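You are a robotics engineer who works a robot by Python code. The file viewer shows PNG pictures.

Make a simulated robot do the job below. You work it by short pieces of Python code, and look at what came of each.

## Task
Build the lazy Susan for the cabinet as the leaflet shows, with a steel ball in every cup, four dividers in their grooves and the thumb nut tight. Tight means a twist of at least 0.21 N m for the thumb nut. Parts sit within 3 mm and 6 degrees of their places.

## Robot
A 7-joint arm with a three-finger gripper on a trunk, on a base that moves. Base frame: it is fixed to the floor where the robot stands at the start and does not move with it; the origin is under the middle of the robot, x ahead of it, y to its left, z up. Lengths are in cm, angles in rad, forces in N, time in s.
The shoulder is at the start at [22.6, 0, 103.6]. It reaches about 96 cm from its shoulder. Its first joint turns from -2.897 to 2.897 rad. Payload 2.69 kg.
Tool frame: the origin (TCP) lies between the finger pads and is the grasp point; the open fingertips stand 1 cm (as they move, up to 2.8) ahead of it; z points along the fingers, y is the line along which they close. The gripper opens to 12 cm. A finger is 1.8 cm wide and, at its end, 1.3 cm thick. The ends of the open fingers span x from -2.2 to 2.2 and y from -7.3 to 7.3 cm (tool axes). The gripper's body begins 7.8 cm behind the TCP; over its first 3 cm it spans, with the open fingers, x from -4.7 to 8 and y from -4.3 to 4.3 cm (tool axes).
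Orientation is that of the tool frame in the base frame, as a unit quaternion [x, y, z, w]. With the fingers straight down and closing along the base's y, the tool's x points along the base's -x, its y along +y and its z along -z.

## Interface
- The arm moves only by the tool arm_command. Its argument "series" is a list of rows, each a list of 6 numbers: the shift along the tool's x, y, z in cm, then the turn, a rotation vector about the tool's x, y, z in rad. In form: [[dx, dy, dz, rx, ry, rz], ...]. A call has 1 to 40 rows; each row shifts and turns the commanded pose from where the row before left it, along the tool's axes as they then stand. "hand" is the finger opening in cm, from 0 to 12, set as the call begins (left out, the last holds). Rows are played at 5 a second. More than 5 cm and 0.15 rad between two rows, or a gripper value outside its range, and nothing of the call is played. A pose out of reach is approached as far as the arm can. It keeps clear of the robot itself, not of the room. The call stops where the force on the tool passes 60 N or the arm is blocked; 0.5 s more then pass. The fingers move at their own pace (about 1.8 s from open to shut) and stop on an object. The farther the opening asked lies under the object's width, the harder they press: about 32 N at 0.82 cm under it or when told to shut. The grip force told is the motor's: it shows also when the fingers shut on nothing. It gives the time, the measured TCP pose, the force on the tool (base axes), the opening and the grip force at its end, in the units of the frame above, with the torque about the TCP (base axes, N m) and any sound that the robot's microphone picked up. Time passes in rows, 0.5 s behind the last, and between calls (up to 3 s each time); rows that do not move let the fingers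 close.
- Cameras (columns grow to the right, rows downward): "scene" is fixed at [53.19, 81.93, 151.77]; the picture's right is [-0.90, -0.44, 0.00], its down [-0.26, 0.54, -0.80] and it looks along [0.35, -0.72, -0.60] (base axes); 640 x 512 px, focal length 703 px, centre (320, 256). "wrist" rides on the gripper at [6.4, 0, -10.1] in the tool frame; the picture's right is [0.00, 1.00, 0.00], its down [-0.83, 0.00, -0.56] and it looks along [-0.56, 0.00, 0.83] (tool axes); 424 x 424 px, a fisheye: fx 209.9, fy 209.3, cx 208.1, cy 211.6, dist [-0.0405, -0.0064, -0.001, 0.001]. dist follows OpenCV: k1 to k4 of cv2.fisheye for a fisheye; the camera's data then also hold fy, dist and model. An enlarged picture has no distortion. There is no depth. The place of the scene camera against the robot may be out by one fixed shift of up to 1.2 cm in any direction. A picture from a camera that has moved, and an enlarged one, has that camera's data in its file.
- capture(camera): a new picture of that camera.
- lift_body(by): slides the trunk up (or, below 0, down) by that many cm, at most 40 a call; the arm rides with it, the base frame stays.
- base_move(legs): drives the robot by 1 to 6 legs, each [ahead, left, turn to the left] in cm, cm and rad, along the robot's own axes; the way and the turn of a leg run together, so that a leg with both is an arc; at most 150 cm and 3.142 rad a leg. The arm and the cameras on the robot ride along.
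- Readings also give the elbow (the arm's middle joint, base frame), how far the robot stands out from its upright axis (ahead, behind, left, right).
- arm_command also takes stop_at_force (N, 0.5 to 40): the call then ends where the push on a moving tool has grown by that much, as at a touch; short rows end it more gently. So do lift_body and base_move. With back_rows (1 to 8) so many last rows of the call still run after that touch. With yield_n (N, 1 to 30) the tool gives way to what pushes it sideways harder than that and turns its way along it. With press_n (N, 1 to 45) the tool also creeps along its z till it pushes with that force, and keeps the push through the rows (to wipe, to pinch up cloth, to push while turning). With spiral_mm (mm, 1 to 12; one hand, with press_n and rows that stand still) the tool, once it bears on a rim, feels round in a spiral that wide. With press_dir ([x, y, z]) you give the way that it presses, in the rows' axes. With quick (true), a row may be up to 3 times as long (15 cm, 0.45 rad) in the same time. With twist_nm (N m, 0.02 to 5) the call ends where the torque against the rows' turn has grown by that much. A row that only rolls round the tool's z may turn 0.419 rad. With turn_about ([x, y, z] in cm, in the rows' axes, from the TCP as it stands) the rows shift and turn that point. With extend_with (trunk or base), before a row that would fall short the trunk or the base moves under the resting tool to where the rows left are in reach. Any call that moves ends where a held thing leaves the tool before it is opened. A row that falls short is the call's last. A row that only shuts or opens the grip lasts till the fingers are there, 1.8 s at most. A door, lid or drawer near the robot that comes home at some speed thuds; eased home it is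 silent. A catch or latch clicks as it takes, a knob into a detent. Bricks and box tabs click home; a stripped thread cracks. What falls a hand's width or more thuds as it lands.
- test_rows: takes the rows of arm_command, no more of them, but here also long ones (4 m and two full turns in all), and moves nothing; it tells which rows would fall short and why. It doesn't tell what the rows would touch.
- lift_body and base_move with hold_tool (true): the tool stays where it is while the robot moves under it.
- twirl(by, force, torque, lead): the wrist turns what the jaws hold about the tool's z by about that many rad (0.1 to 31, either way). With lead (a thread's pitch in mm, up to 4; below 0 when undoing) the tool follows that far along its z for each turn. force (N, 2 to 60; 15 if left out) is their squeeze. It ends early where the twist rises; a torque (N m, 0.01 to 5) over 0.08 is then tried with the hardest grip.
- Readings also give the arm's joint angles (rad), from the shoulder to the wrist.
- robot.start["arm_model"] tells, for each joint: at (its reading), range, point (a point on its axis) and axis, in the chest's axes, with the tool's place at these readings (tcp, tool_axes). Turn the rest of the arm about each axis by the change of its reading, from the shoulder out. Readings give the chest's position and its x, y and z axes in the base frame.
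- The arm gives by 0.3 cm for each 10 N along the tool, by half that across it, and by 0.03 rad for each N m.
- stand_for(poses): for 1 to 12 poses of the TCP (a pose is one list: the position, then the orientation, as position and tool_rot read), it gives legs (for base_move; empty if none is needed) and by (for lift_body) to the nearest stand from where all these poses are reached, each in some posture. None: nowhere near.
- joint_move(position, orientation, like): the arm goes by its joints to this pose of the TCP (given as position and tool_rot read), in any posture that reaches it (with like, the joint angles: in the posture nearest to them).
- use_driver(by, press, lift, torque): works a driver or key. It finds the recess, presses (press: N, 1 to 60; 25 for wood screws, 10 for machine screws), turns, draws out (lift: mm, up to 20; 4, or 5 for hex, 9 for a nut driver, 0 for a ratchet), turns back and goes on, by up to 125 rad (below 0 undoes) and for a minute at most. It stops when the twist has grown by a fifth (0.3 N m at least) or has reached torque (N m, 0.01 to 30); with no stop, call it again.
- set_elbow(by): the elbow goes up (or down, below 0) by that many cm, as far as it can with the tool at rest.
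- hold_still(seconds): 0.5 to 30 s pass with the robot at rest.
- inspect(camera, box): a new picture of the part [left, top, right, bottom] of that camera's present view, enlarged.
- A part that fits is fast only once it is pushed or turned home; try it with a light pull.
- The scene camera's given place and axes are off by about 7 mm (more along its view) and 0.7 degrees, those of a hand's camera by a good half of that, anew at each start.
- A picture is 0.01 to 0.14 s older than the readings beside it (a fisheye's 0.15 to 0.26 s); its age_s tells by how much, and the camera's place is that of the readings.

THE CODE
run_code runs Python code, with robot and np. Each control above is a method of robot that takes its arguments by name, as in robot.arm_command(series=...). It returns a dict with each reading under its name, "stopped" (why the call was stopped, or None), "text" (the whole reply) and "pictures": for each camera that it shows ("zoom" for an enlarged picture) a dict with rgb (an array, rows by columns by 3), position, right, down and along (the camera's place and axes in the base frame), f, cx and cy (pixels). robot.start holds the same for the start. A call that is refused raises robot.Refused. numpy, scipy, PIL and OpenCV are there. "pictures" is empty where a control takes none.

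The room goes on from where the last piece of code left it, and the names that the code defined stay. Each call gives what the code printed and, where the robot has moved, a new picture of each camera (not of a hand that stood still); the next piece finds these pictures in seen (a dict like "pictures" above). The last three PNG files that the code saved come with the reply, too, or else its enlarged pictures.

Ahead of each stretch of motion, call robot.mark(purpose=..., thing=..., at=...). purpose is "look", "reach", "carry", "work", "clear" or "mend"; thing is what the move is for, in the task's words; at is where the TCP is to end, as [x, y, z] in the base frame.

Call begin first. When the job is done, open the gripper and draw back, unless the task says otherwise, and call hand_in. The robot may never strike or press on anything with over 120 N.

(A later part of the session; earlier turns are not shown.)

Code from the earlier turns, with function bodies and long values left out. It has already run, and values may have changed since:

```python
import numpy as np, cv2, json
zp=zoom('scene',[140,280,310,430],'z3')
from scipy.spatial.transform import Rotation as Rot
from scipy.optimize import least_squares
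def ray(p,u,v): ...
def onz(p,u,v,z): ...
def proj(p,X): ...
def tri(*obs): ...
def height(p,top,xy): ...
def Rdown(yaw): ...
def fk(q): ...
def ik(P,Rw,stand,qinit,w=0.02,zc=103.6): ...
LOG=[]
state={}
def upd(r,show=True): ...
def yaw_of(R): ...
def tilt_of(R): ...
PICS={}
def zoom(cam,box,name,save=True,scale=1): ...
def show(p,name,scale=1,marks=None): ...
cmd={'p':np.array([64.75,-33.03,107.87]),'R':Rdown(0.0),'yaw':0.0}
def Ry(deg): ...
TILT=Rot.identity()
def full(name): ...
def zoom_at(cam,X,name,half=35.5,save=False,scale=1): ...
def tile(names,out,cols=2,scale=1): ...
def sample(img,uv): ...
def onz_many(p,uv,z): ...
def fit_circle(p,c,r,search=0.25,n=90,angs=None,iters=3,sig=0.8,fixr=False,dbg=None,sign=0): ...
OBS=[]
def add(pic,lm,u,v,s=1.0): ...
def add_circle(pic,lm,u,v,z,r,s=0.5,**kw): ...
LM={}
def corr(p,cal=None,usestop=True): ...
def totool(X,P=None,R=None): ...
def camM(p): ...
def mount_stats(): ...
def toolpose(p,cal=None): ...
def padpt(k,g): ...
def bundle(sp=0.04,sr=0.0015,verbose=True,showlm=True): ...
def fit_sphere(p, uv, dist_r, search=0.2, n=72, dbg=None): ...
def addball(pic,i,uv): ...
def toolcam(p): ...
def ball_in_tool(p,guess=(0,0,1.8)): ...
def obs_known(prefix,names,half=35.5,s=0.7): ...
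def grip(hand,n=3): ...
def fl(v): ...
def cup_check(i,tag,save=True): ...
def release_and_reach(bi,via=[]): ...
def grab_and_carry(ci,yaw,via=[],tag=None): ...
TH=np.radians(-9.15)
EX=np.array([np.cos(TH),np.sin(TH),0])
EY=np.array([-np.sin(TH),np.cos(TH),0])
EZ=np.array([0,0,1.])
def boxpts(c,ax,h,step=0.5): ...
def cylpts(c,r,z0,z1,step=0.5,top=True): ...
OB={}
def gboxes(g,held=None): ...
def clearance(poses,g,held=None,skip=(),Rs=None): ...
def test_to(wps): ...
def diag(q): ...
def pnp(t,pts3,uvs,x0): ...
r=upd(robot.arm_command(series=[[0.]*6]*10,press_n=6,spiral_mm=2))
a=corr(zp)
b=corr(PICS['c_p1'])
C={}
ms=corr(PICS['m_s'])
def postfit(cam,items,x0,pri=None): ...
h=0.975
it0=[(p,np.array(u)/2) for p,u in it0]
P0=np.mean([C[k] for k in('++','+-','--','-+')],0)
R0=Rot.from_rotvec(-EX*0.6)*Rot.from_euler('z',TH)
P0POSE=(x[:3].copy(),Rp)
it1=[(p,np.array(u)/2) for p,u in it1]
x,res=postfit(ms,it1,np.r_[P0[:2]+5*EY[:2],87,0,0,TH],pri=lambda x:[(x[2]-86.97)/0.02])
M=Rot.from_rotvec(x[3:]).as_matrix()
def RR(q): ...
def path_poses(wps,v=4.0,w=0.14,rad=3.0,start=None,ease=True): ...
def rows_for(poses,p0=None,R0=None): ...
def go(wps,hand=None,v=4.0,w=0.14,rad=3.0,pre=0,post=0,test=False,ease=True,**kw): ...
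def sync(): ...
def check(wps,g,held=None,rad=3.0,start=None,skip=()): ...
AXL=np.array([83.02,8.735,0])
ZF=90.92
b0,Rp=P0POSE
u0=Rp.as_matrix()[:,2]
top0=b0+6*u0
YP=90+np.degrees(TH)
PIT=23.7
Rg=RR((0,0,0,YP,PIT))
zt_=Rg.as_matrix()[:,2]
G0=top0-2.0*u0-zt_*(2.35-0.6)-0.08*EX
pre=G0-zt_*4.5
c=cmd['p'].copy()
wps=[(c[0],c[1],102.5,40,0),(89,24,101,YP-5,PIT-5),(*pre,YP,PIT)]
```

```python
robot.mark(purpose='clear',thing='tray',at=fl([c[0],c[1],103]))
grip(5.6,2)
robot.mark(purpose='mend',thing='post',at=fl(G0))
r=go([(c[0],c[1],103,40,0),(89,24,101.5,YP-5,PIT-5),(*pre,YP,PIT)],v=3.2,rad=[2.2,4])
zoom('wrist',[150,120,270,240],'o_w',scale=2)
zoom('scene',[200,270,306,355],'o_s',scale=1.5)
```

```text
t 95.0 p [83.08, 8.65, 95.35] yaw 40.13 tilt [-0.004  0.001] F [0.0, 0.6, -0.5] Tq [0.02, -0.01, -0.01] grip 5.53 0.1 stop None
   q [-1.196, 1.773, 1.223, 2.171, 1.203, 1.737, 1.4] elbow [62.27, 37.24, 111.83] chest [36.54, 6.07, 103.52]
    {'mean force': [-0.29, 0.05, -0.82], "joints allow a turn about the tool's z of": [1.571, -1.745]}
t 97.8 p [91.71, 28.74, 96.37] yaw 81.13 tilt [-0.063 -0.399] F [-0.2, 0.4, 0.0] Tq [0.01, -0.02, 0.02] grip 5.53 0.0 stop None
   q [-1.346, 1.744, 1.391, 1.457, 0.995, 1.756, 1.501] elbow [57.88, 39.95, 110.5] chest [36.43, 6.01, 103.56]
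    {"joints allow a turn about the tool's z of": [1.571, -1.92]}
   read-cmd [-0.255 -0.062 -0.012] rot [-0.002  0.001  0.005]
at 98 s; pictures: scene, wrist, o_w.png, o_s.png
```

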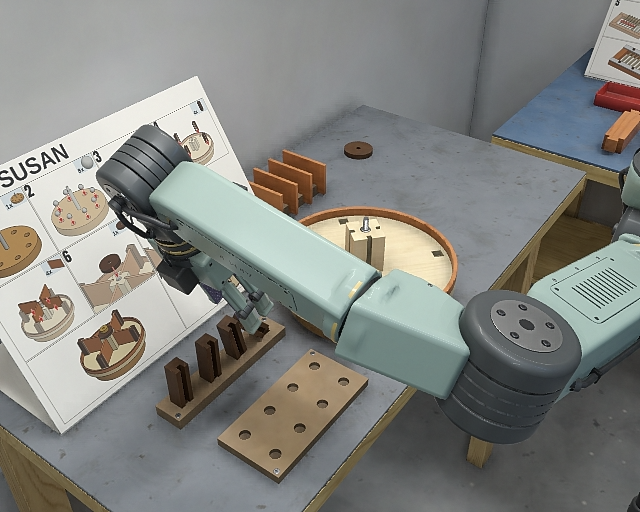

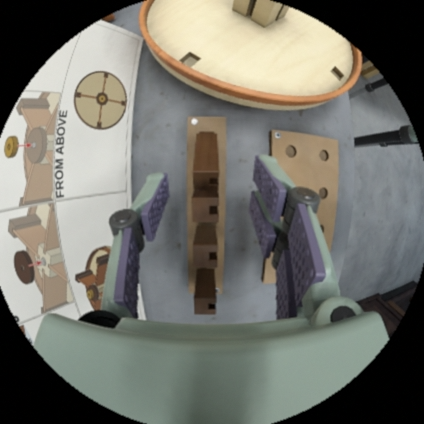

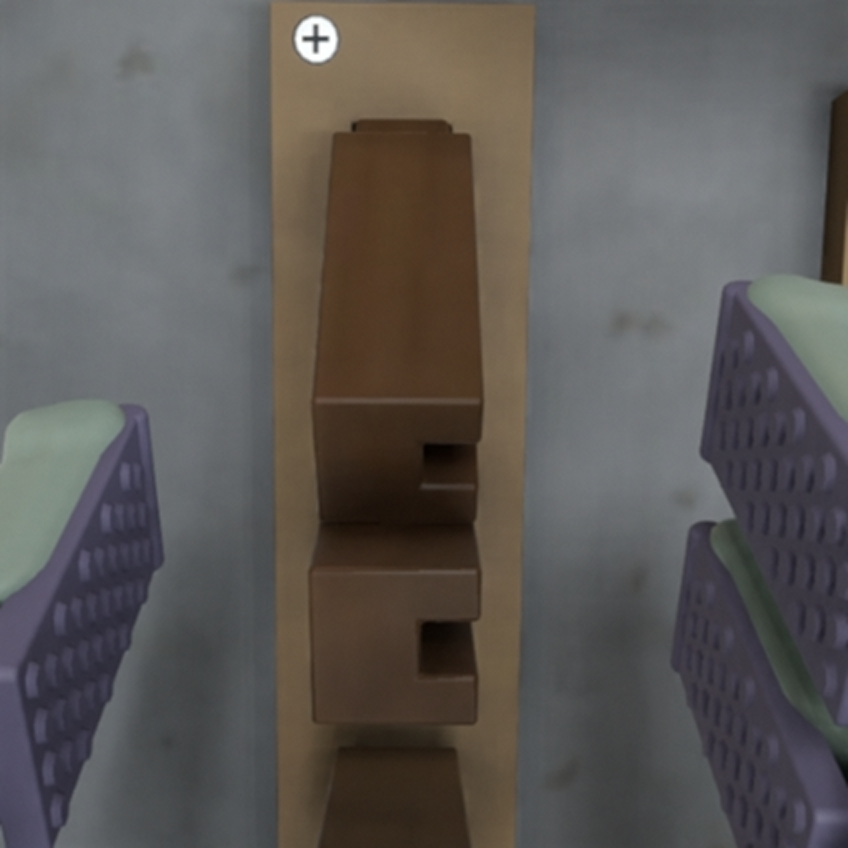

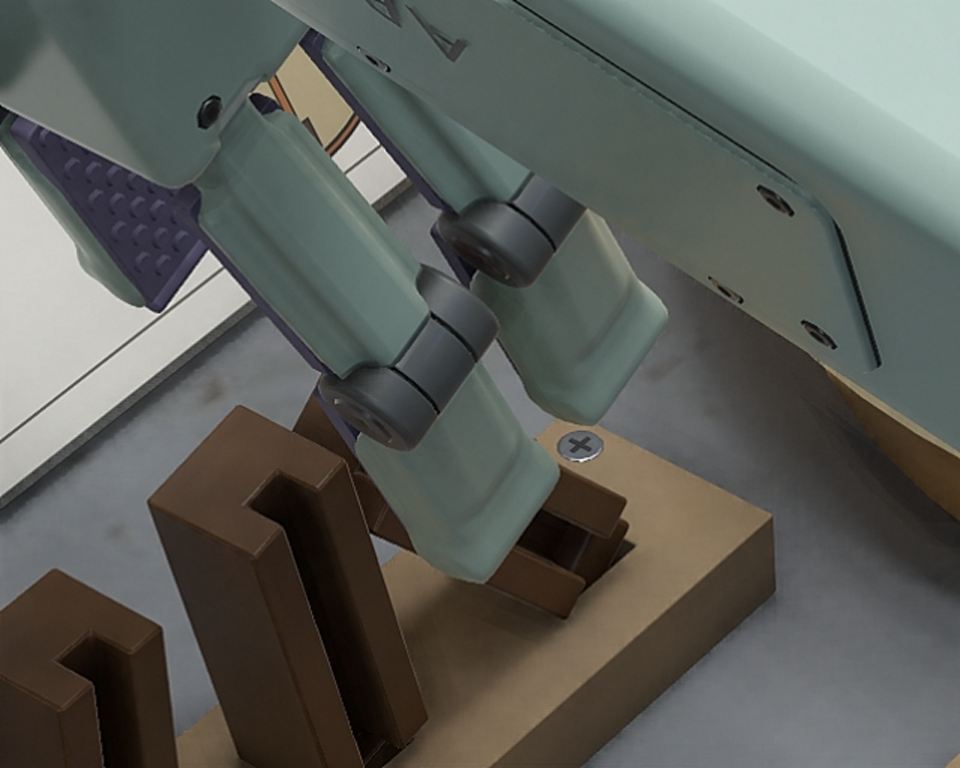

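```python
add('o_w','sC',158,19.6,0.7)
obs_known('o_',['sA'])
p=zoom_at('wrist',LM['sD'],'o_sD');print(proj(corr(p),LM['sD']))
t=toolcam(PICS['o_w'])
it=[((h,-h,5.93),(313,400)),((-h,-h,5.93),(484,400)),((-h,h,5.93),(476,523)),((h,h,5.93),(320,523)),((h,-h,0),(332,133)),((-h,-h,0),(471,134))]
it=[(p,np.array(u)/2) for p,u in it]
x0=np.r_[totool(b0),(state['R'].inv()*Rp).as_rotvec()]
x,res=postfit(t,it,x0,pri=lambda x:[(x[2]-x0[2])/0.1])
Rm=Rot.from_rotvec(x[3:]).as_matrix();print(x0[:3],x[:3],np.round(res,1));print(Rm);print('top in tool',x[:3]+5.93*Rm[:,2],'expected',RR((0,0,0,YP,PIT)).inv().apply(b0+5.93*u0-pre))
print('post1 corner',[onz(t,u/2,v/2,totool([92.3,28.5,92.95])[2]) for u,v in [(311,570),(481,570)]])
tile(['o_sA','o_sD'],'t1')
```

```text
sA [0.076 0.085 0.   ] 0.229 0.016
[[213.355 173.012]]
[ 0.992 -0.327 10.046] [ 0.941 -0.309  9.962] [ 0.1 -0.1 -0.3  0.4 -0.1 -0.   0.4 -0.5  0.7  0.1 -0.8  0.  -0.8]
[[-0.001 -0.961 -0.277]
 [-1.     0.001  0.002]
 [-0.002  0.277 -0.961]]
top in tool [-0.702 -0.297  4.264] expected [-0.532 -0.068  4.395]
post1 corner [array([-1.552, -1.307,  3.187]), array([-1.534,  0.683,  3.187])]
at 98 s; pictures: t1.png
```

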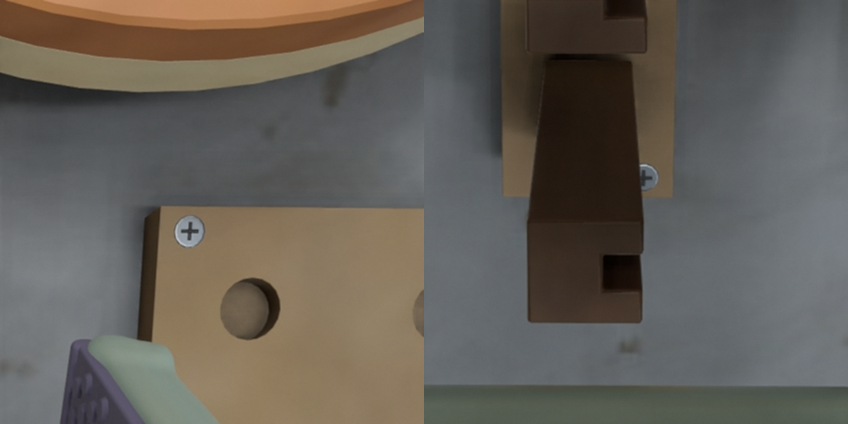

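```python
OBS[:]=[o for o in OBS if o[0]!='o_sA'];add('o_sA','sA',189.5,231.2,0.7);add('o_sD','sD',221,177.3,1.0)
g=cmd['p']+cmd['R'].apply([-0.12,-0.24,4.45]);m=cmd['p']+cmd['R'].apply([-0.12,-0.24,1.5])
r=go([(*m,YP,PIT),(*g,YP,PIT)],hand=3.1,v=1.5,rad=1)
p=zoom('wrist',[150,130,270,250],'p_w',scale=2)
```

```text
t 99.4 p [91.9, 27.13, 92.25] yaw 81.13 tilt [-0.063 -0.399] F [0.1, -0.1, -0.8] Tq [0.0, 0.02, 0.0] grip 3.07 0.2 stop None
   q [-1.347, 1.688, 1.433, 1.529, 1.042, 1.686, 1.473] elbow [57.53, 40.03, 108.14] chest [36.43, 6.01, 103.56]
    {"joints allow a turn about the tool's z of": [1.571, -2.269]}
   read-cmd [-0.035  0.023 -0.009] rot [-0.002  0.001  0.005]
at 99 s; pictures: scene, wrist, p_w.png
```

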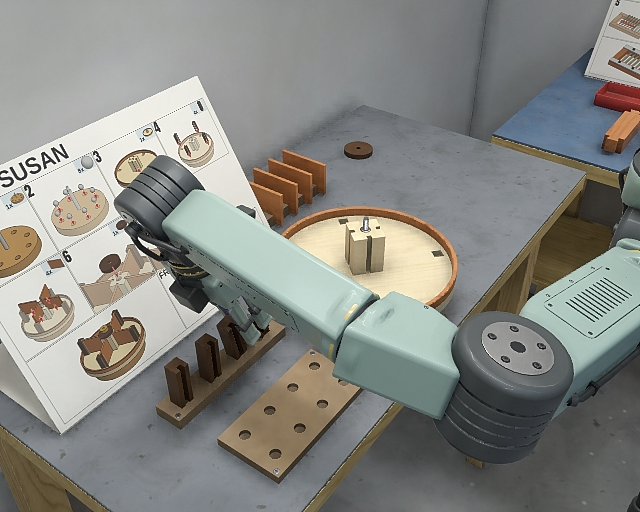

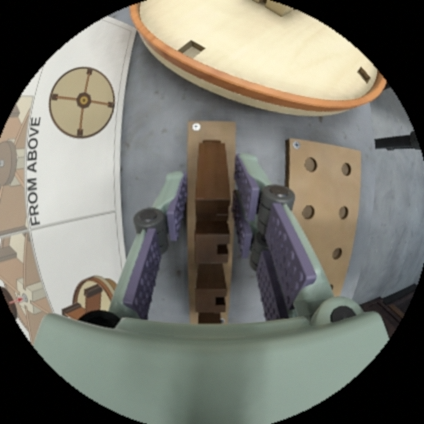

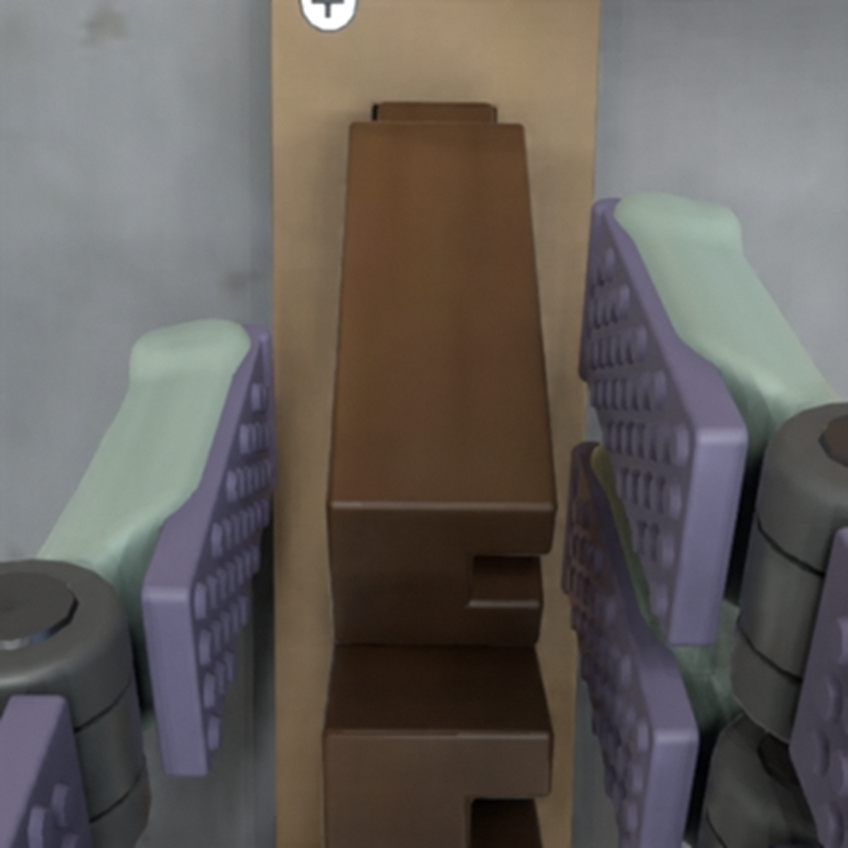

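```python
t=toolcam(PICS['p_w'])
it=[((h,-h,5.93),(329,505)),((-h,-h,5.93),(556,507)),((-h,h,5.93),(539,646)),((h,h,5.93),(334,644)),((h,-h,0),(349,123)),((-h,-h,0),(524,125))]
it=[(p,np.array(u)/2) for p,u in it]
x0=np.r_[x[:3]-[0,0,4.45],x[3:]]
x,res=postfit(t,it,x0,pri=lambda y:[(y[2]-x0[2])/0.1])
Rm=Rot.from_rotvec(x[3:]).as_matrix();print(x[:3],np.round(res,1));print(Rm);print('top in tool',x[:3]+5.93*Rm[:,2])
print('post1 corner',[onz(t,u/2,v/2,3.187-4.45) for u,v in [(324,733),(553,735)]])
```

```text
[1.161 0.118 5.58 ] [-0.7 -0.2  0.7 -0.  -0.4  0.3  0.5  0.3  0.6 -0.1 -0.7 -0.1  0.7]
[[ 0.003 -0.961 -0.275]
 [-1.    -0.004 -0.   ]
 [-0.001  0.275 -0.961]]
top in tool [-0.469  0.117 -0.122]
post1 corner [array([-1.313, -0.887, -1.263]), array([-1.317,  1.103, -1.263])]
at 99 s; pictures: none, as the robot has not moved
```

```python
r=grip(1.1,3)
p=zoom('wrist',[150,130,270,250],'q_w',scale=2)
zoom('scene',[200,280,306,365],'q_s',scale=1.5)
```

```text
t 100.5 p [91.91, 27.15, 92.3] yaw 81.09 tilt [-0.066 -0.399] F [-0.9, -0.4, -0.5] Tq [0.04, 0.0, 0.02] grip 2.01 26.9 stop None
   q [-1.347, 1.689, 1.431, 1.529, 1.04, 1.686, 1.473] elbow [57.53, 40.03, 108.14] chest [36.43, 6.01, 103.56]
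    {'mean force': [-0.5, 0.21, 0.46], "joints allow a turn about the tool's z of": [1.571, -2.269]}
at 101 s; pictures: scene, wrist, q_w.png, q_s.png
```

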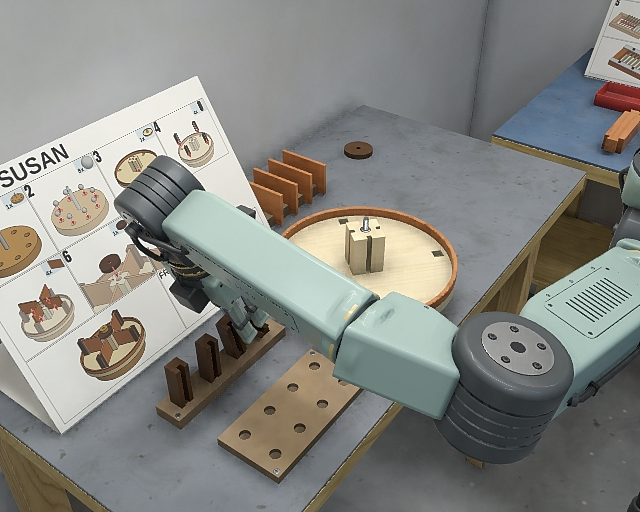

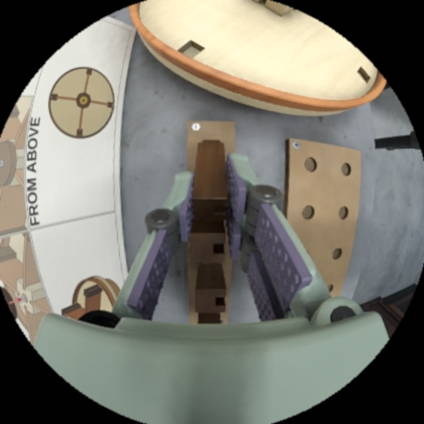

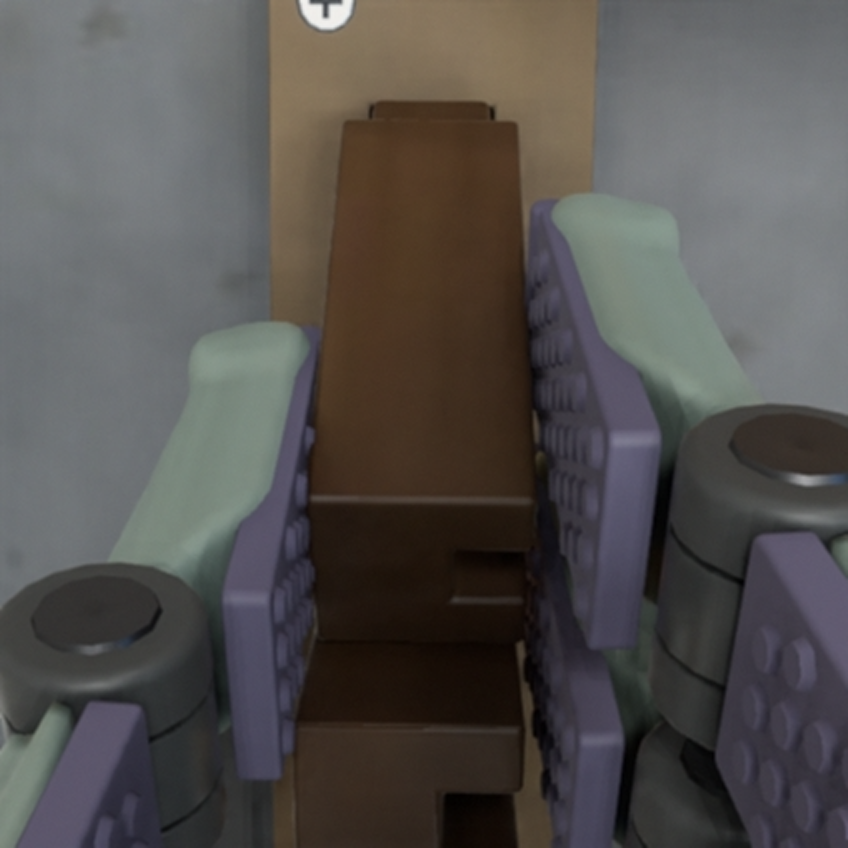

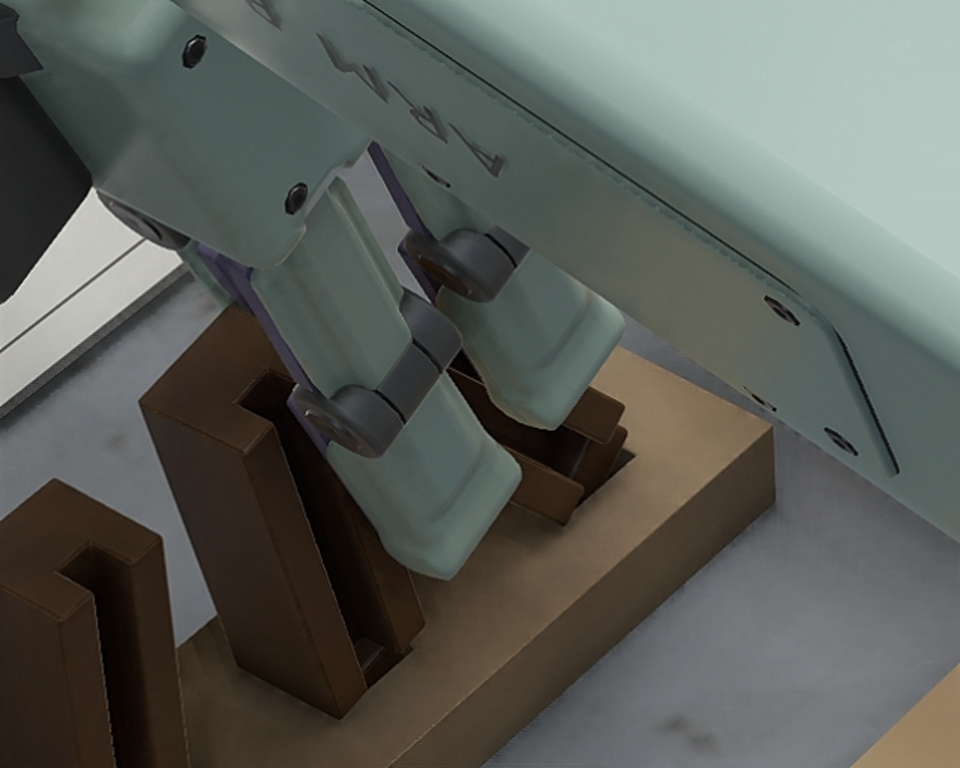

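```python
h=1.0
t=toolcam(PICS['q_w'])
it=[((h,-h,6.0),(310,497)),((-h,-h,6.0),(535,499)),((-h,h,6.0),(525,642)),((h,h,6.0),(318,640)),((h,-h,0),(343,121)),((-h,-h,0),(518,123))]
it=[(p,np.array(u)/2) for p,u in it]
x0=x.copy()
x,res=postfit(t,it,x0,pri=lambda y:[(y[2]-x0[2])/0.2])
Rm=Rot.from_rotvec(x[3:]).as_matrix();print(x[:3],np.round(res,1));print(Rm);print('top in tool',x[:3]+6*Rm[:,2])
for ln in (0.8,1.0,1.2): print(ln,(proj(t,[x[:3]+Rm@np.array([s*0.7,-0.7,-ln]) for s in (1,-1)])*2).ravel())
zoom('scene',[325,200,465,290],'r_s',scale=2)
zoom('wrist',[158,15,229,86],'r_w',scale=1.5)
```

```text
[1.076 0.066 5.871] [-1.7 -0.1  1.6  0.4 -0.5  0.   0.7 -0.5  0.3  0.2 -0.4 -0.1  1.5]
[[-0.006 -0.963 -0.271]
 [-1.     0.011 -0.018]
 [ 0.02   0.271 -0.963]]
top in tool [-0.548 -0.039  0.096]
0.8 [372.893 108.311 488.937 109.2  ]
1.0 [373.536  99.517 488.666 100.386]
1.2 [374.169  90.86  488.4    91.709]
at 101 s; pictures: r_s.png, r_w.png
```

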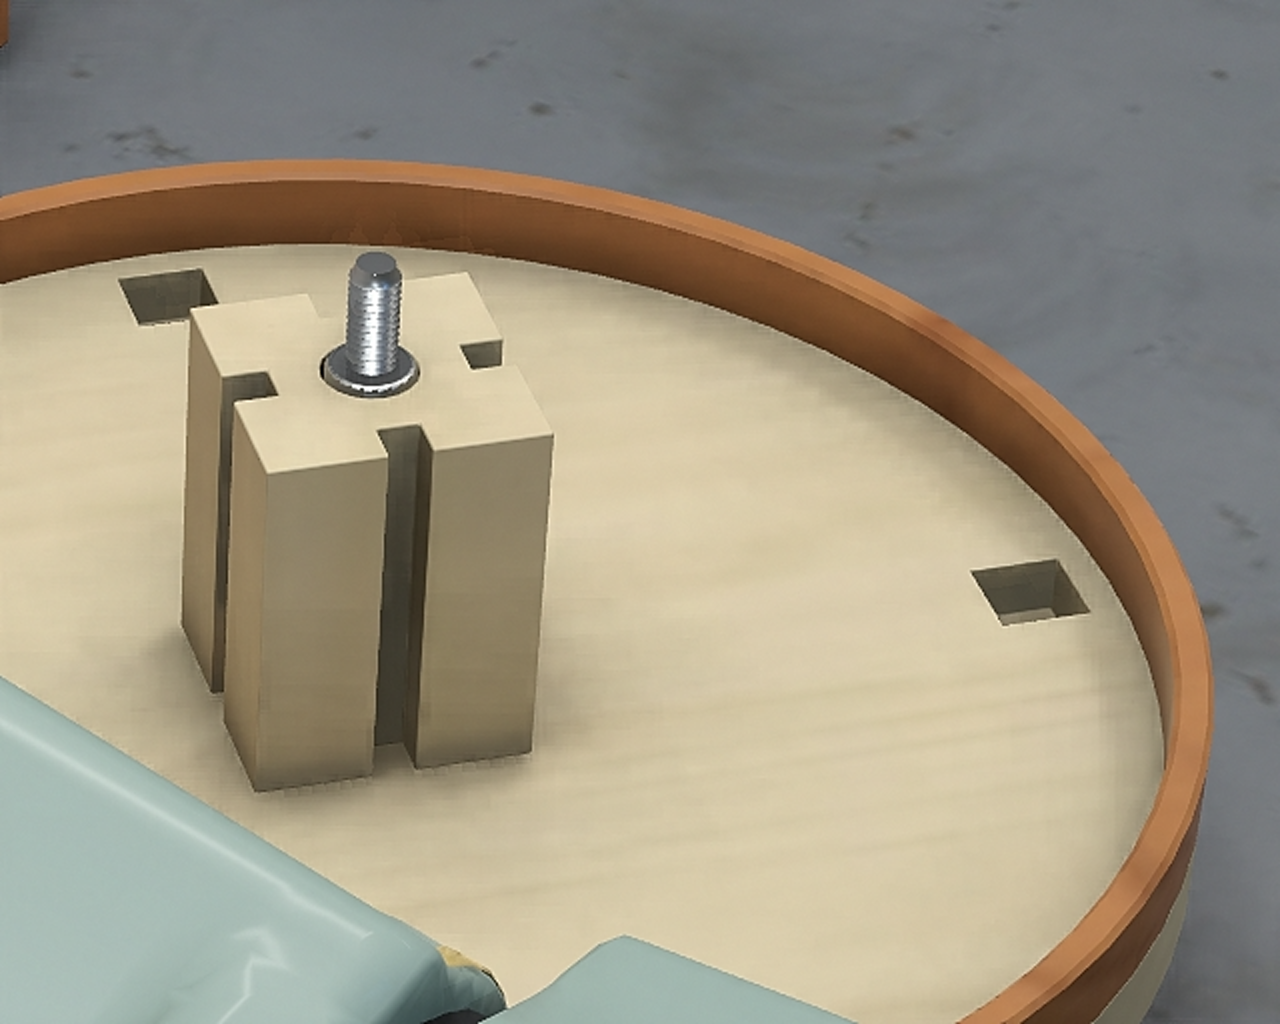

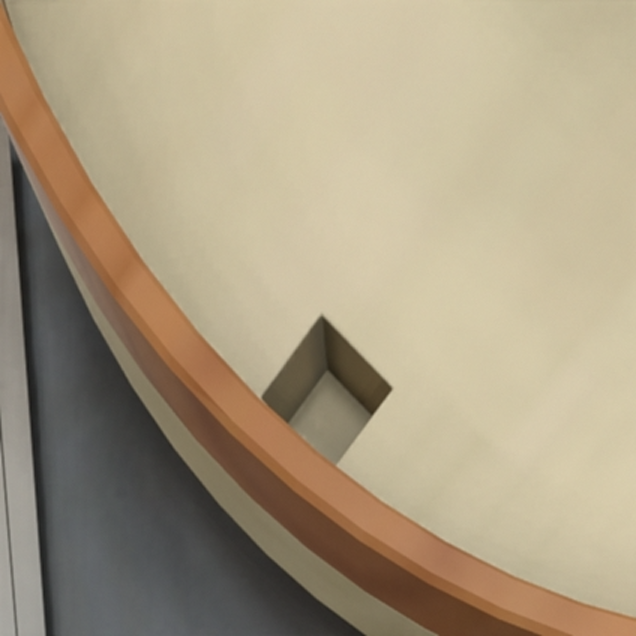

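```python
RS=11.07
def trayfit(cam,items,phi0=40,fixz=None):
    P=np.array([i[0] for i in items],float);U=np.array([i[1] for i in items],float)
    def f(x):
        r=(proj(cam,Rot.from_euler('z',x[3],degrees=True).apply(P)+x[:3])-U).ravel()
        return np.r_[r,(x[:2]-AXL[:2])/0.1]
    s=least_squares(f,[AXL[0],AXL[1],ZF,phi0]);return s.x,s.fun
s=0.735;H=2.19
it=[((-RS+s,-s,0),(971,571)),((-RS-s,-s,0),(1057,559)),((-RS-s,s,0),(1090,612)),((-RS+s,s,0),(1003,625)),((s,-RS-s,0),(119,278)),((-s,-RS-s,0),(202,268)),((s,-RS+s,0),(139,326)),
((H,-H,6),(190,309)),((-H,-H,6),(468,272)),((-H,H,6),(553,434)),((H,H,6),(268,474)),((H,-H,0),(182,626)),((H,H,0),(256,791)),((-H,H,0),(531,752))]
xt,res=trayfit(corr(PICS['r_s']),[(p,np.array(u)/2) for p,u in it]);print(xt,np.round(res,1))
PHI=xt[3];ZF=xt[2]
def sock(k,phi=None):
    a=np.radians((PHI if phi is None else phi)+90*k);return np.array([AXL[0]+RS*np.cos(a),AXL[1]+RS*np.sin(a),ZF])
h=0.98
it=[((h,-h,6.0),(311,497)),((-h,-h,6.0),(534,499)),((-h,h,6.0),(524,642)),((h,h,6.0),(319,640)),((h,-h,0),(344,121)),((-h,-h,0),(517,123))]
x,res=postfit(toolcam(PICS['q_w']),[(p,np.array(u)/2) for p,u in it],x0,pri=lambda y:[(y[2]-x0[2])/0.2])
Rm=Rot.from_rotvec(x[3:]).as_matrix();print(x[:3],np.round(res,1));print(Rm)
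HELD=x.copy()
pit=-np.degrees(np.arctan2(-Rm[0,2],-Rm[2,2]));print('pitch',pit)
yw=PHI
Rq=RR((0,0,0,yw,pit));print((Rq*Rot.from_rotvec(x[3:])).as_matrix())
tg=sock(3)-Rq.apply(x[:3]);print('seated TCP',tg)
c=cmd['p'].copy()
up=c+np.array([0,0,2.5])-0.5*EY
wps=[(*up,YP,PIT),(*(up+[0,-1.5,4.5]),YP,PIT-5),(93.5,8,101,52,pit+8),(tg[0],tg[1],tg[2]+4.3,yw,pit),(tg[0],tg[1],tg[2]+1.7,yw,pit)]
held=((-1.5,2.4),(-1,1),(0,7))
check(wps,2.0,held=held,rad=[1.5,3,5,1.5],skip=('post0','post1'));go(wps,rad=[1.5,3,5,1.5],test=True)
```

```text
[83.03   8.735 91.034 40.06 ] [-1.   0.1 -0.3 -0.1  0.2  0.3 -0.5  0.2 -0.3  1.   0.3  0.5  0.7  0.9  0.1 -1.   0.1 -0.7  1.  -1.  -0.2 -1.5 -0.5 -0.6 -0.4  1.5  0.6  0.8  0.1  0. ]
[1.118 0.065 5.765] [-1.6 -0.   1.5  0.5 -0.4 -0.1  0.6 -0.5  0.4  0.2 -0.5 -0.1  0.9]
[[-0.006 -0.964 -0.265]
 [-1.     0.011 -0.018]
 [ 0.02   0.265 -0.964]]
pitch -15.361134474944752
[[ 0.652  0.758  0.011]
 [-0.758  0.652 -0.013]
 [-0.018  0.     1.   ]]
seated TCP [89.843 -0.076 96.889]
clear {'post2': (2.8, [91.9, 26.9, 93.2, 80.8, 23.7]), 'tray': (0.3, [89.8, -0.1, 98.6, 40.1, -15.4])}
12 rows every row is in reach
at 101 s; pictures: scene, wrist
```

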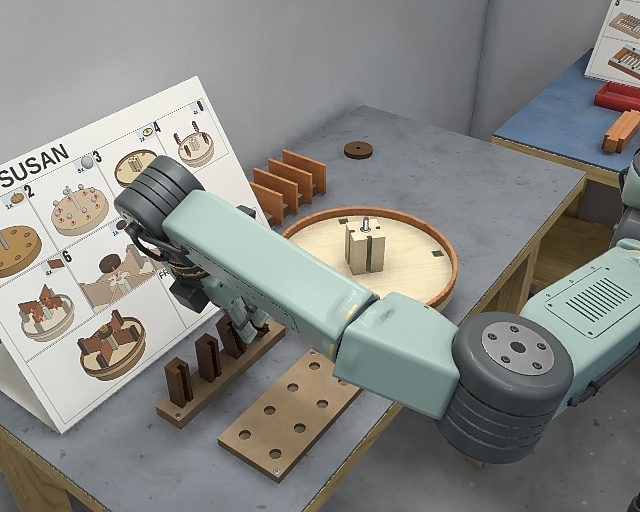

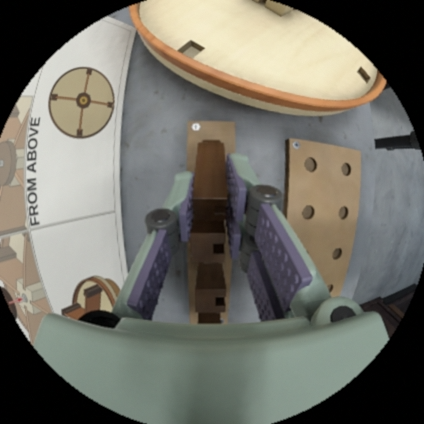

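```python
wps=[(*up,YP,PIT),(*(up+[0,-1.2,5.5]),YP,PIT-5),(93,8,101.5,52,pit+8),(tg[0],tg[1],tg[2]+4.3,yw,pit),(tg[0],tg[1],tg[2]+1.7,yw,pit)]
robot.mark(purpose='carry',thing='post',at=fl(tg))
r=go(wps,v=2.2,w=0.1,rad=[1.5,3,5,1.5])
p=zoom('wrist',[150,115,270,235],'s_w',scale=2)
zoom('scene',[150,270,310,400],'s_s1')
zoom('scene',[296,170,402,255],'s_s2',scale=1.5)
```

```text
t 104.7 p [89.77, -0.05, 98.65] yaw 40.22 tilt [0.198 0.17 ] F [0.9, -0.6, -0.7] Tq [0.0, -0.01, 0.02] grip 2.01 27.5 stop None
   q [-0.867, 1.97, 1.309, 2.04, 1.346, 1.702, 1.225] elbow [70.33, 28.86, 118.46] chest [36.45, 6.01, 103.56]
    {"joints allow a turn about the tool's z of": [1.745, -4.189]}
   read-cmd [-0.073  0.026  0.061] rot [-0.002  0.005  0.003]
at 105 s; pictures: scene, wrist, s_w.png, s_s1.png, s_s2.png
```

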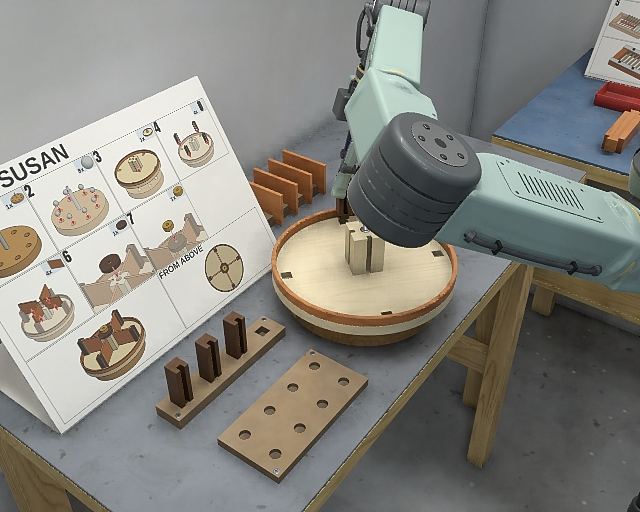

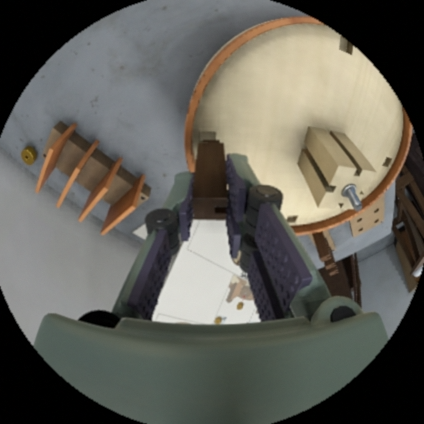

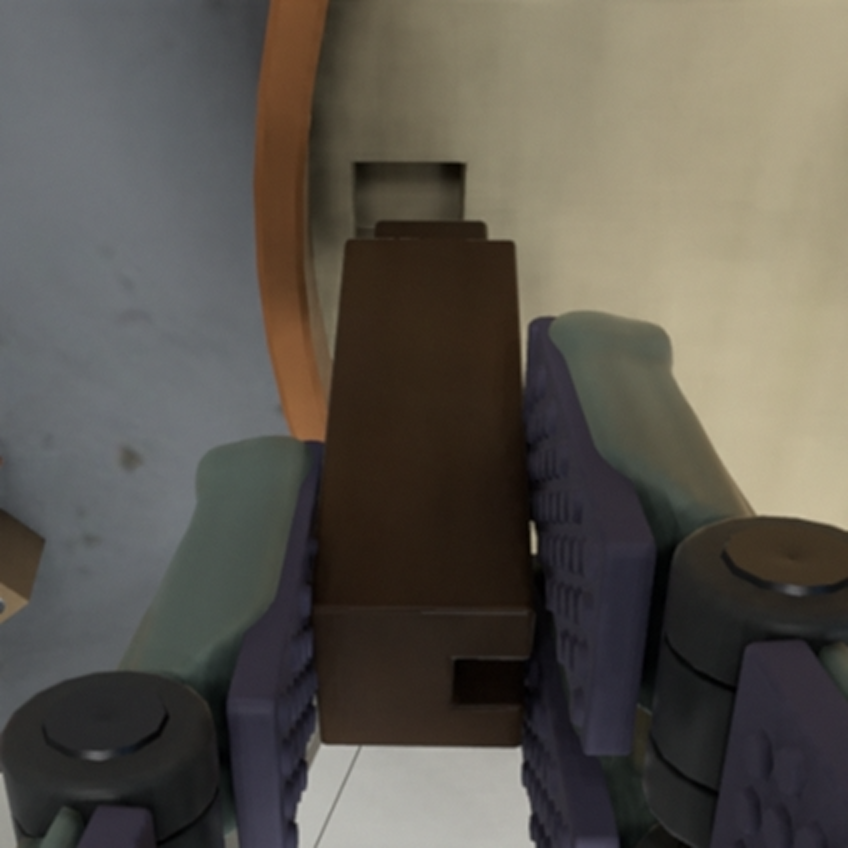

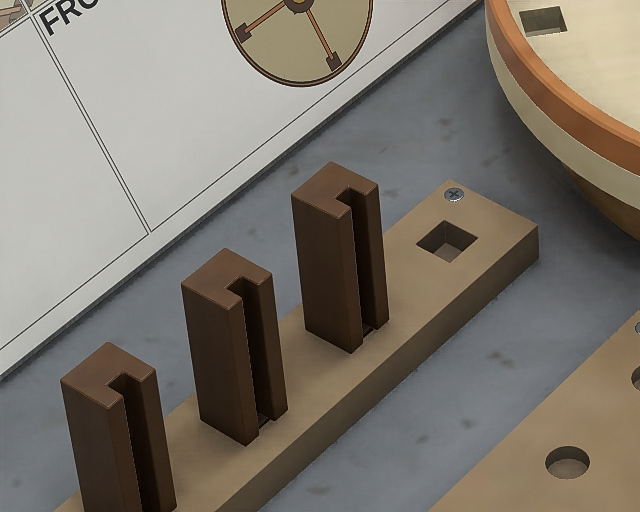

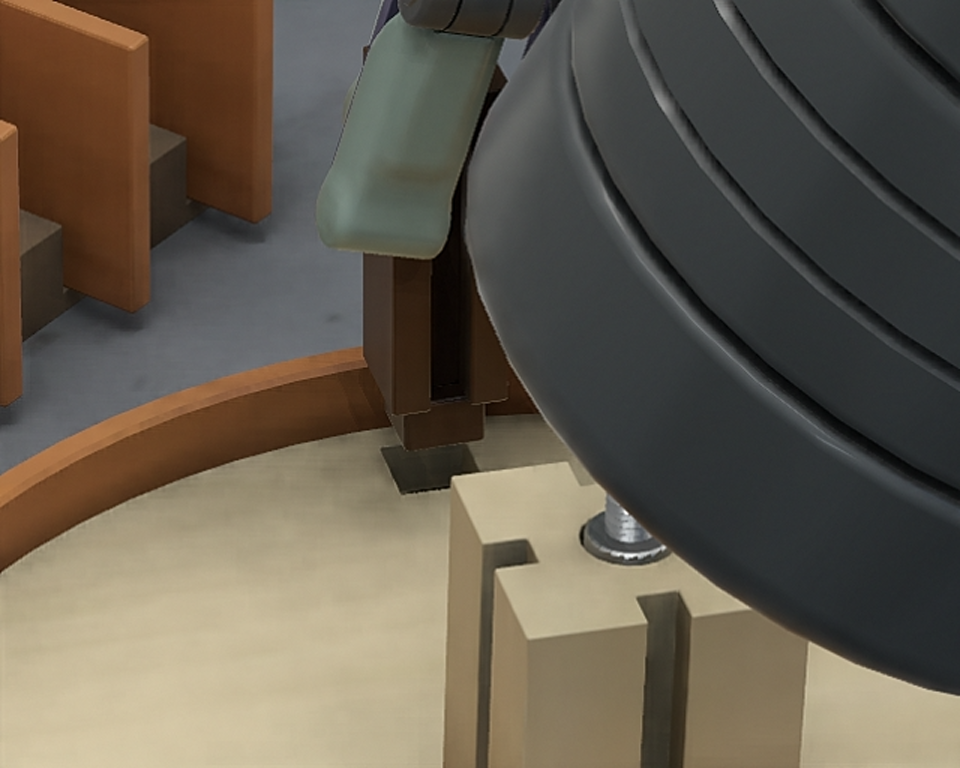

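```python
zoom('wrist',[290,115,390,215],'s_hub',scale=2)
zoom('wrist',[172,115,243,186],'s_w2',scale=2)
zoom('scene',[322,198,366,233],'s_s3',scale=1.5)
```

```text
at 105 s; pictures: s_hub.png, s_w2.png, s_s3.png
```

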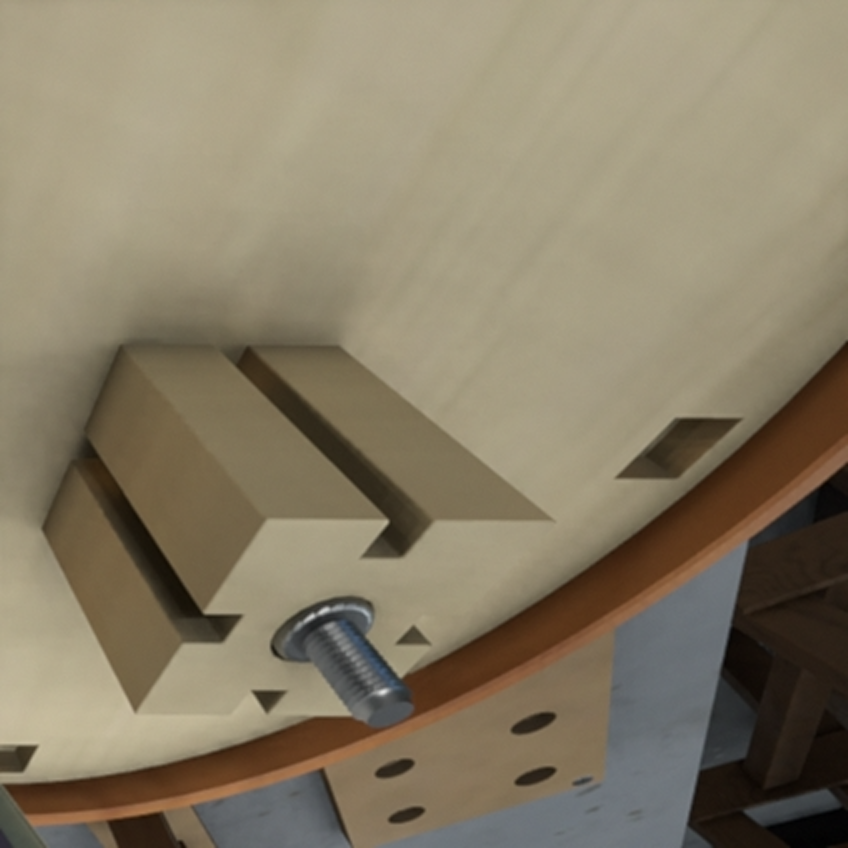

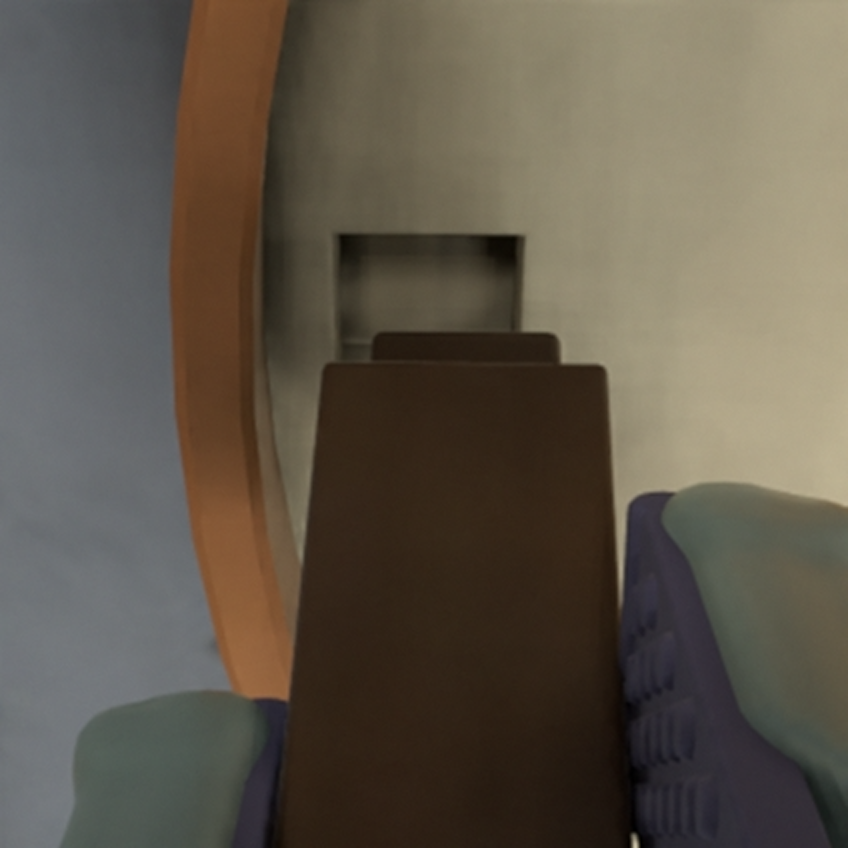

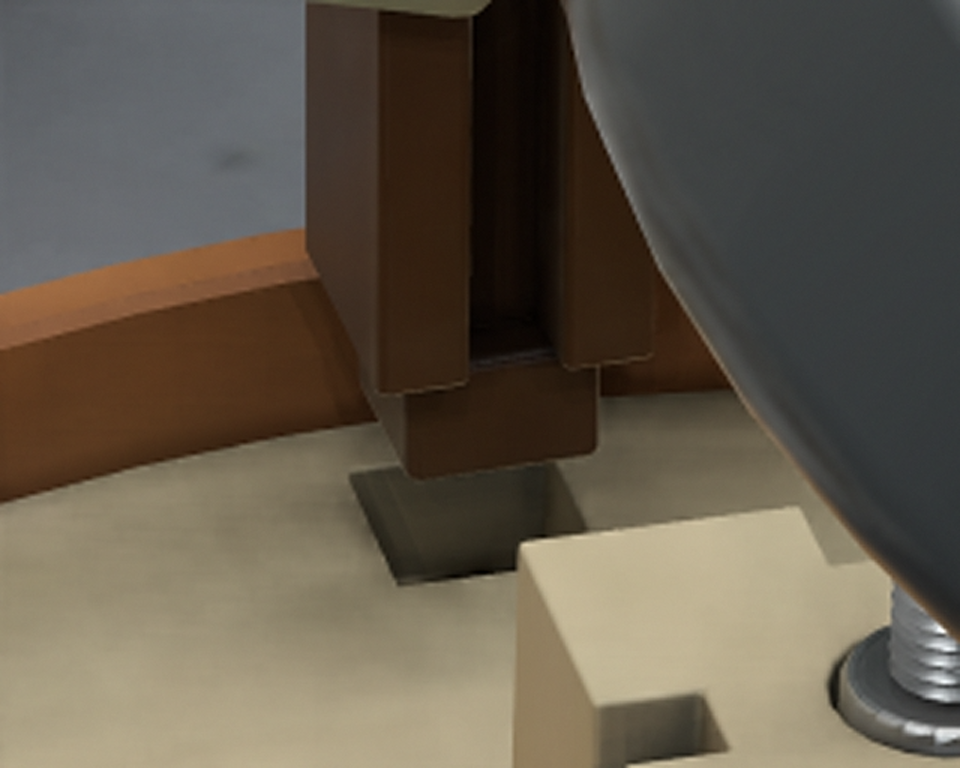

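```python
def shifted(p,y):
    q=corr(p,usestop=False)
    if p['cam']=='wrist':
        R=Rot.from_rotvec(y[3:]);q.update(position=q['position']+y[:3],right=R.apply(q['right']),down=R.apply(q['down']),along=R.apply(q['along']))
    return q
def joint(tray_obs,part_obs,part0,phi0=None,dims=None,verbose=True,partpri=None):
    # obs: (pic, point, pixel, scale); part point may be a function of L
    def f(x):
        y=x[:6];tr=x[6:10];pp=x[10:16];L=x[16]
        cams={n:shifted(PICS[n],y) for n in {o[0] for o in tray_obs+part_obs}}
        Rt=Rot.from_euler('z',tr[3],degrees=True);Rq=Rot.from_rotvec(pp[3:]);res=[]
        for n,P,U,sc in tray_obs: res.append(proj(cams[n],Rt.apply(P)+tr[:3])[0]-np.array(U)/sc)
        for n,P,U,sc in part_obs:
            P=np.array(P,float)
            if P[2]==-99: P[2]=-L
            res.append(proj(cams[n],Rq.apply(P)+pp[:3])[0]-np.array(U)/sc)
        res+= [y/np.r_[[0.1]*3,[0.003]*3],(tr[:3]-[AXL[0],AXL[1],ZF])/0.05,[(tr[3]-phi)/3],[(L-dims[0])/dims[1]]]
        if partpri is not None: res.append(partpri(x))
        return np.concatenate(res)
    phi=PHI if phi0 is None else phi0;dims=dims or (1.0,0.2)
    s=least_squares(f,np.r_[np.zeros(6),AXL[:2],ZF,phi,part0,dims[0]],loss='soft_l1',f_scale=1.5)
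    sd=np.sqrt(np.diag(np.linalg.inv(s.jac.T@s.jac)))
    if verbose: print('cam',s.x[:6],'tray',s.x[6:10],'L',s.x[16],'\nres',np.round(s.fun[:2*(len(tray_obs)+len(part_obs))],1))
    return s.x,s
s=0.735;H=2.2
tray_obs=[('s_w2',(-s,-RS-s,0),(335,233),2),('s_w2',(-s,-RS+s,0),(525,235),2),
('s_hub',(-H,-H,0),(122,345),2),('s_hub',(-H,H,0),(340,346),2),('s_hub',(H,-H,0),(43,528),2),('s_hub',(-H,-H,6),(265,518),2),('s_hub',(-H,H,6),(556,521),2),('s_hub',(H,-H,6),(137,714),2),
('s_hub',(-s,RS-s,0),(677,418),2),('s_hub',(-s,RS+s,0),(744,418),2),('s_hub',(s,RS+s,0),(677,478),2),('s_hub',(s,RS-s,0),(616,478),2),
('s_s2',(s,-RS-s,0),(381,447),1.5),('s_s2',(s,-RS+s,0),(402,493),1.5),('s_s2',(H,-H,6),(451,477),1.5),('s_s2',(H,H,6),(528,640),1.5)]
k=PICS['s_s3']['f']/PICS['s_s2']['f']
def cv(u,v,src='s_s3',dst='s_s2',sc=1.5):
    o,d=ray(PICS[src],u/sc,v/sc);return tuple(proj(PICS[dst],o+d*50)[0]*sc)
part_obs=[('s_w2',(.7,-.7,-99),(372,331),2),('s_w2',(-.7,-.7,-99),(559,333),2),('s_w2',(1,-1,0),(322,362),2),('s_w2',(-1,-1,0),(607,365),2),
('s_w',(1,-1,6),(314,608),2),('s_w',(-1,-1,6),(536,611),2),('s_w',(1,1,6),(320,744),2),('s_w',(-1,1,6),(523,747),2),
('s_s2',(-1,1,0),cv(378,395),1.5),('s_s2',(-1,-1,0),cv(653,356),1.5),('s_s2',(1,1,0),cv(305,250),1.5),('s_s2',(-.7,.7,-99),cv(408,480),1.5),('s_s2',(-.7,-.7,-99),cv(598,454),1.5)]
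def report(x,k):
    Rs=Rot.from_euler('z',x[9]+90*k,degrees=True);sp=x[6:9]+Rs.apply([RS,0,0]);Rq=Rot.from_rotvec(x[13:16])
    end=x[10:13]+Rq.apply([0,0,-x[16]]);print('tenon end - socket (radial,tangential,up)',Rs.inv().apply(end-sp),'rot (socket axes)',(Rs.inv()*Rq).as_rotvec())
    return end,sp,Rs,Rq
part0=np.r_[state['p']+state['R'].apply(HELD[:3]),(state['R']*Rot.from_rotvec(HELD[3:])).as_rotvec()]
X,sol=joint(tray_obs,part_obs,part0);end,sp,Rs,Rq=report(X,3)
```

```text
cam [-0.083  0.4    0.13   0.001 -0.002 -0.004] tray [83.022  8.697 90.99  39.985] L 0.9204980723435654 
res [-0.1  0.9  0.8  0.7 -1.7 -1.5 -0.2 -1.1 -1.9  0.3  0.2  0.6  1.6  0.3 -1.9  0.6 -0.7 -0.4  0.1 -0.1  0.3  0.6 -1.4  0.3  1.   1.5  1.3  2.4  0.7 -0.8  0.3
 -0.8 -0.4 -0.3  0.7 -0.5  0.4 -0.6  0.2 -0.9 -2.2 -0.3  0.5 -0.4  0.9  1.1 -0.2  1.  -1.3  0.4  0.   0.1 -1.5 -0.9 -1.2 -0.1  0.  -0.7]
tenon end - socket (radial,tangential,up) [-0.271  0.134  1.088] rot (socket axes) [-0.011  0.017  0.01 ]
at 105 s; pictures: none, as the robot has not moved
```

```python
def move_part(end,target,rotvec,down_first=0,v=0.6,**kw):
    # turn the hand by rotvec (base axes) about the point 'end' (given in the hand's true place), and take that point to target
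    global TILT
    Rc=Rot.from_rotvec(rotvec);arm=END_T(); 
    Rn=Rc*cmd['R']
    TILT=(Ry(cmd['yaw'])*Rot.from_euler('y',cmd['pitch'],degrees=True)).inv()*Rn
    p=cmd['p']+cmd['R'].apply(arm)-Rn.apply(arm)+(np.array(target)-end)
    return p
def END_T(): return HELD[:3]+Rot.from_rotvec(HELD[3:]).apply([0,0,-0.95])
rv=-(Rq*Rs.inv()).as_rotvec()*0.8
p1=move_part(end,sp+[0,0,0.3],rv)
print(p1,cmd['p'],rv)
r=go([(p1[0],p1[1],p1[2]+0.4,cmd['yaw'],cmd['pitch']),(*p1,cmd['yaw'],cmd['pitch'])],v=0.5,rad=0.3)
zoom('wrist',[172,115,243,186],'t_w2',scale=2);zoom('wrist',[290,115,390,215],'t_hub',save=False);zoom('wrist',[150,115,270,235],'t_w',save=False)
zoom('scene',[296,170,402,255],'t_s2',save=False);zoom('scene',[322,198,366,233],'t_s3',scale=1.5)
```

```text
[89.805 -0.336 97.798] [89.843 -0.076 98.589] [-0.005 -0.016 -0.008]
t 105.7 p [89.87, -0.4, 97.91] yaw 39.89 tilt [0.218 0.167] F [0.1, -0.5, -0.5] Tq [0.0, 0.01, -0.01] grip 2.01 27.2 stop None
   q [-0.869, 1.963, 1.318, 2.066, 1.37, 1.682, 1.211] elbow [70.38, 28.98, 118.36] chest [36.44, 6.01, 103.57]
    {"joints allow a turn about the tool's z of": [1.745, -4.189]}
   read-cmd [ 0.065 -0.064  0.112] rot [0.003 0.001 0.002]
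at 106 s; pictures: scene, wrist, t_w2.png, t_s3.png
```

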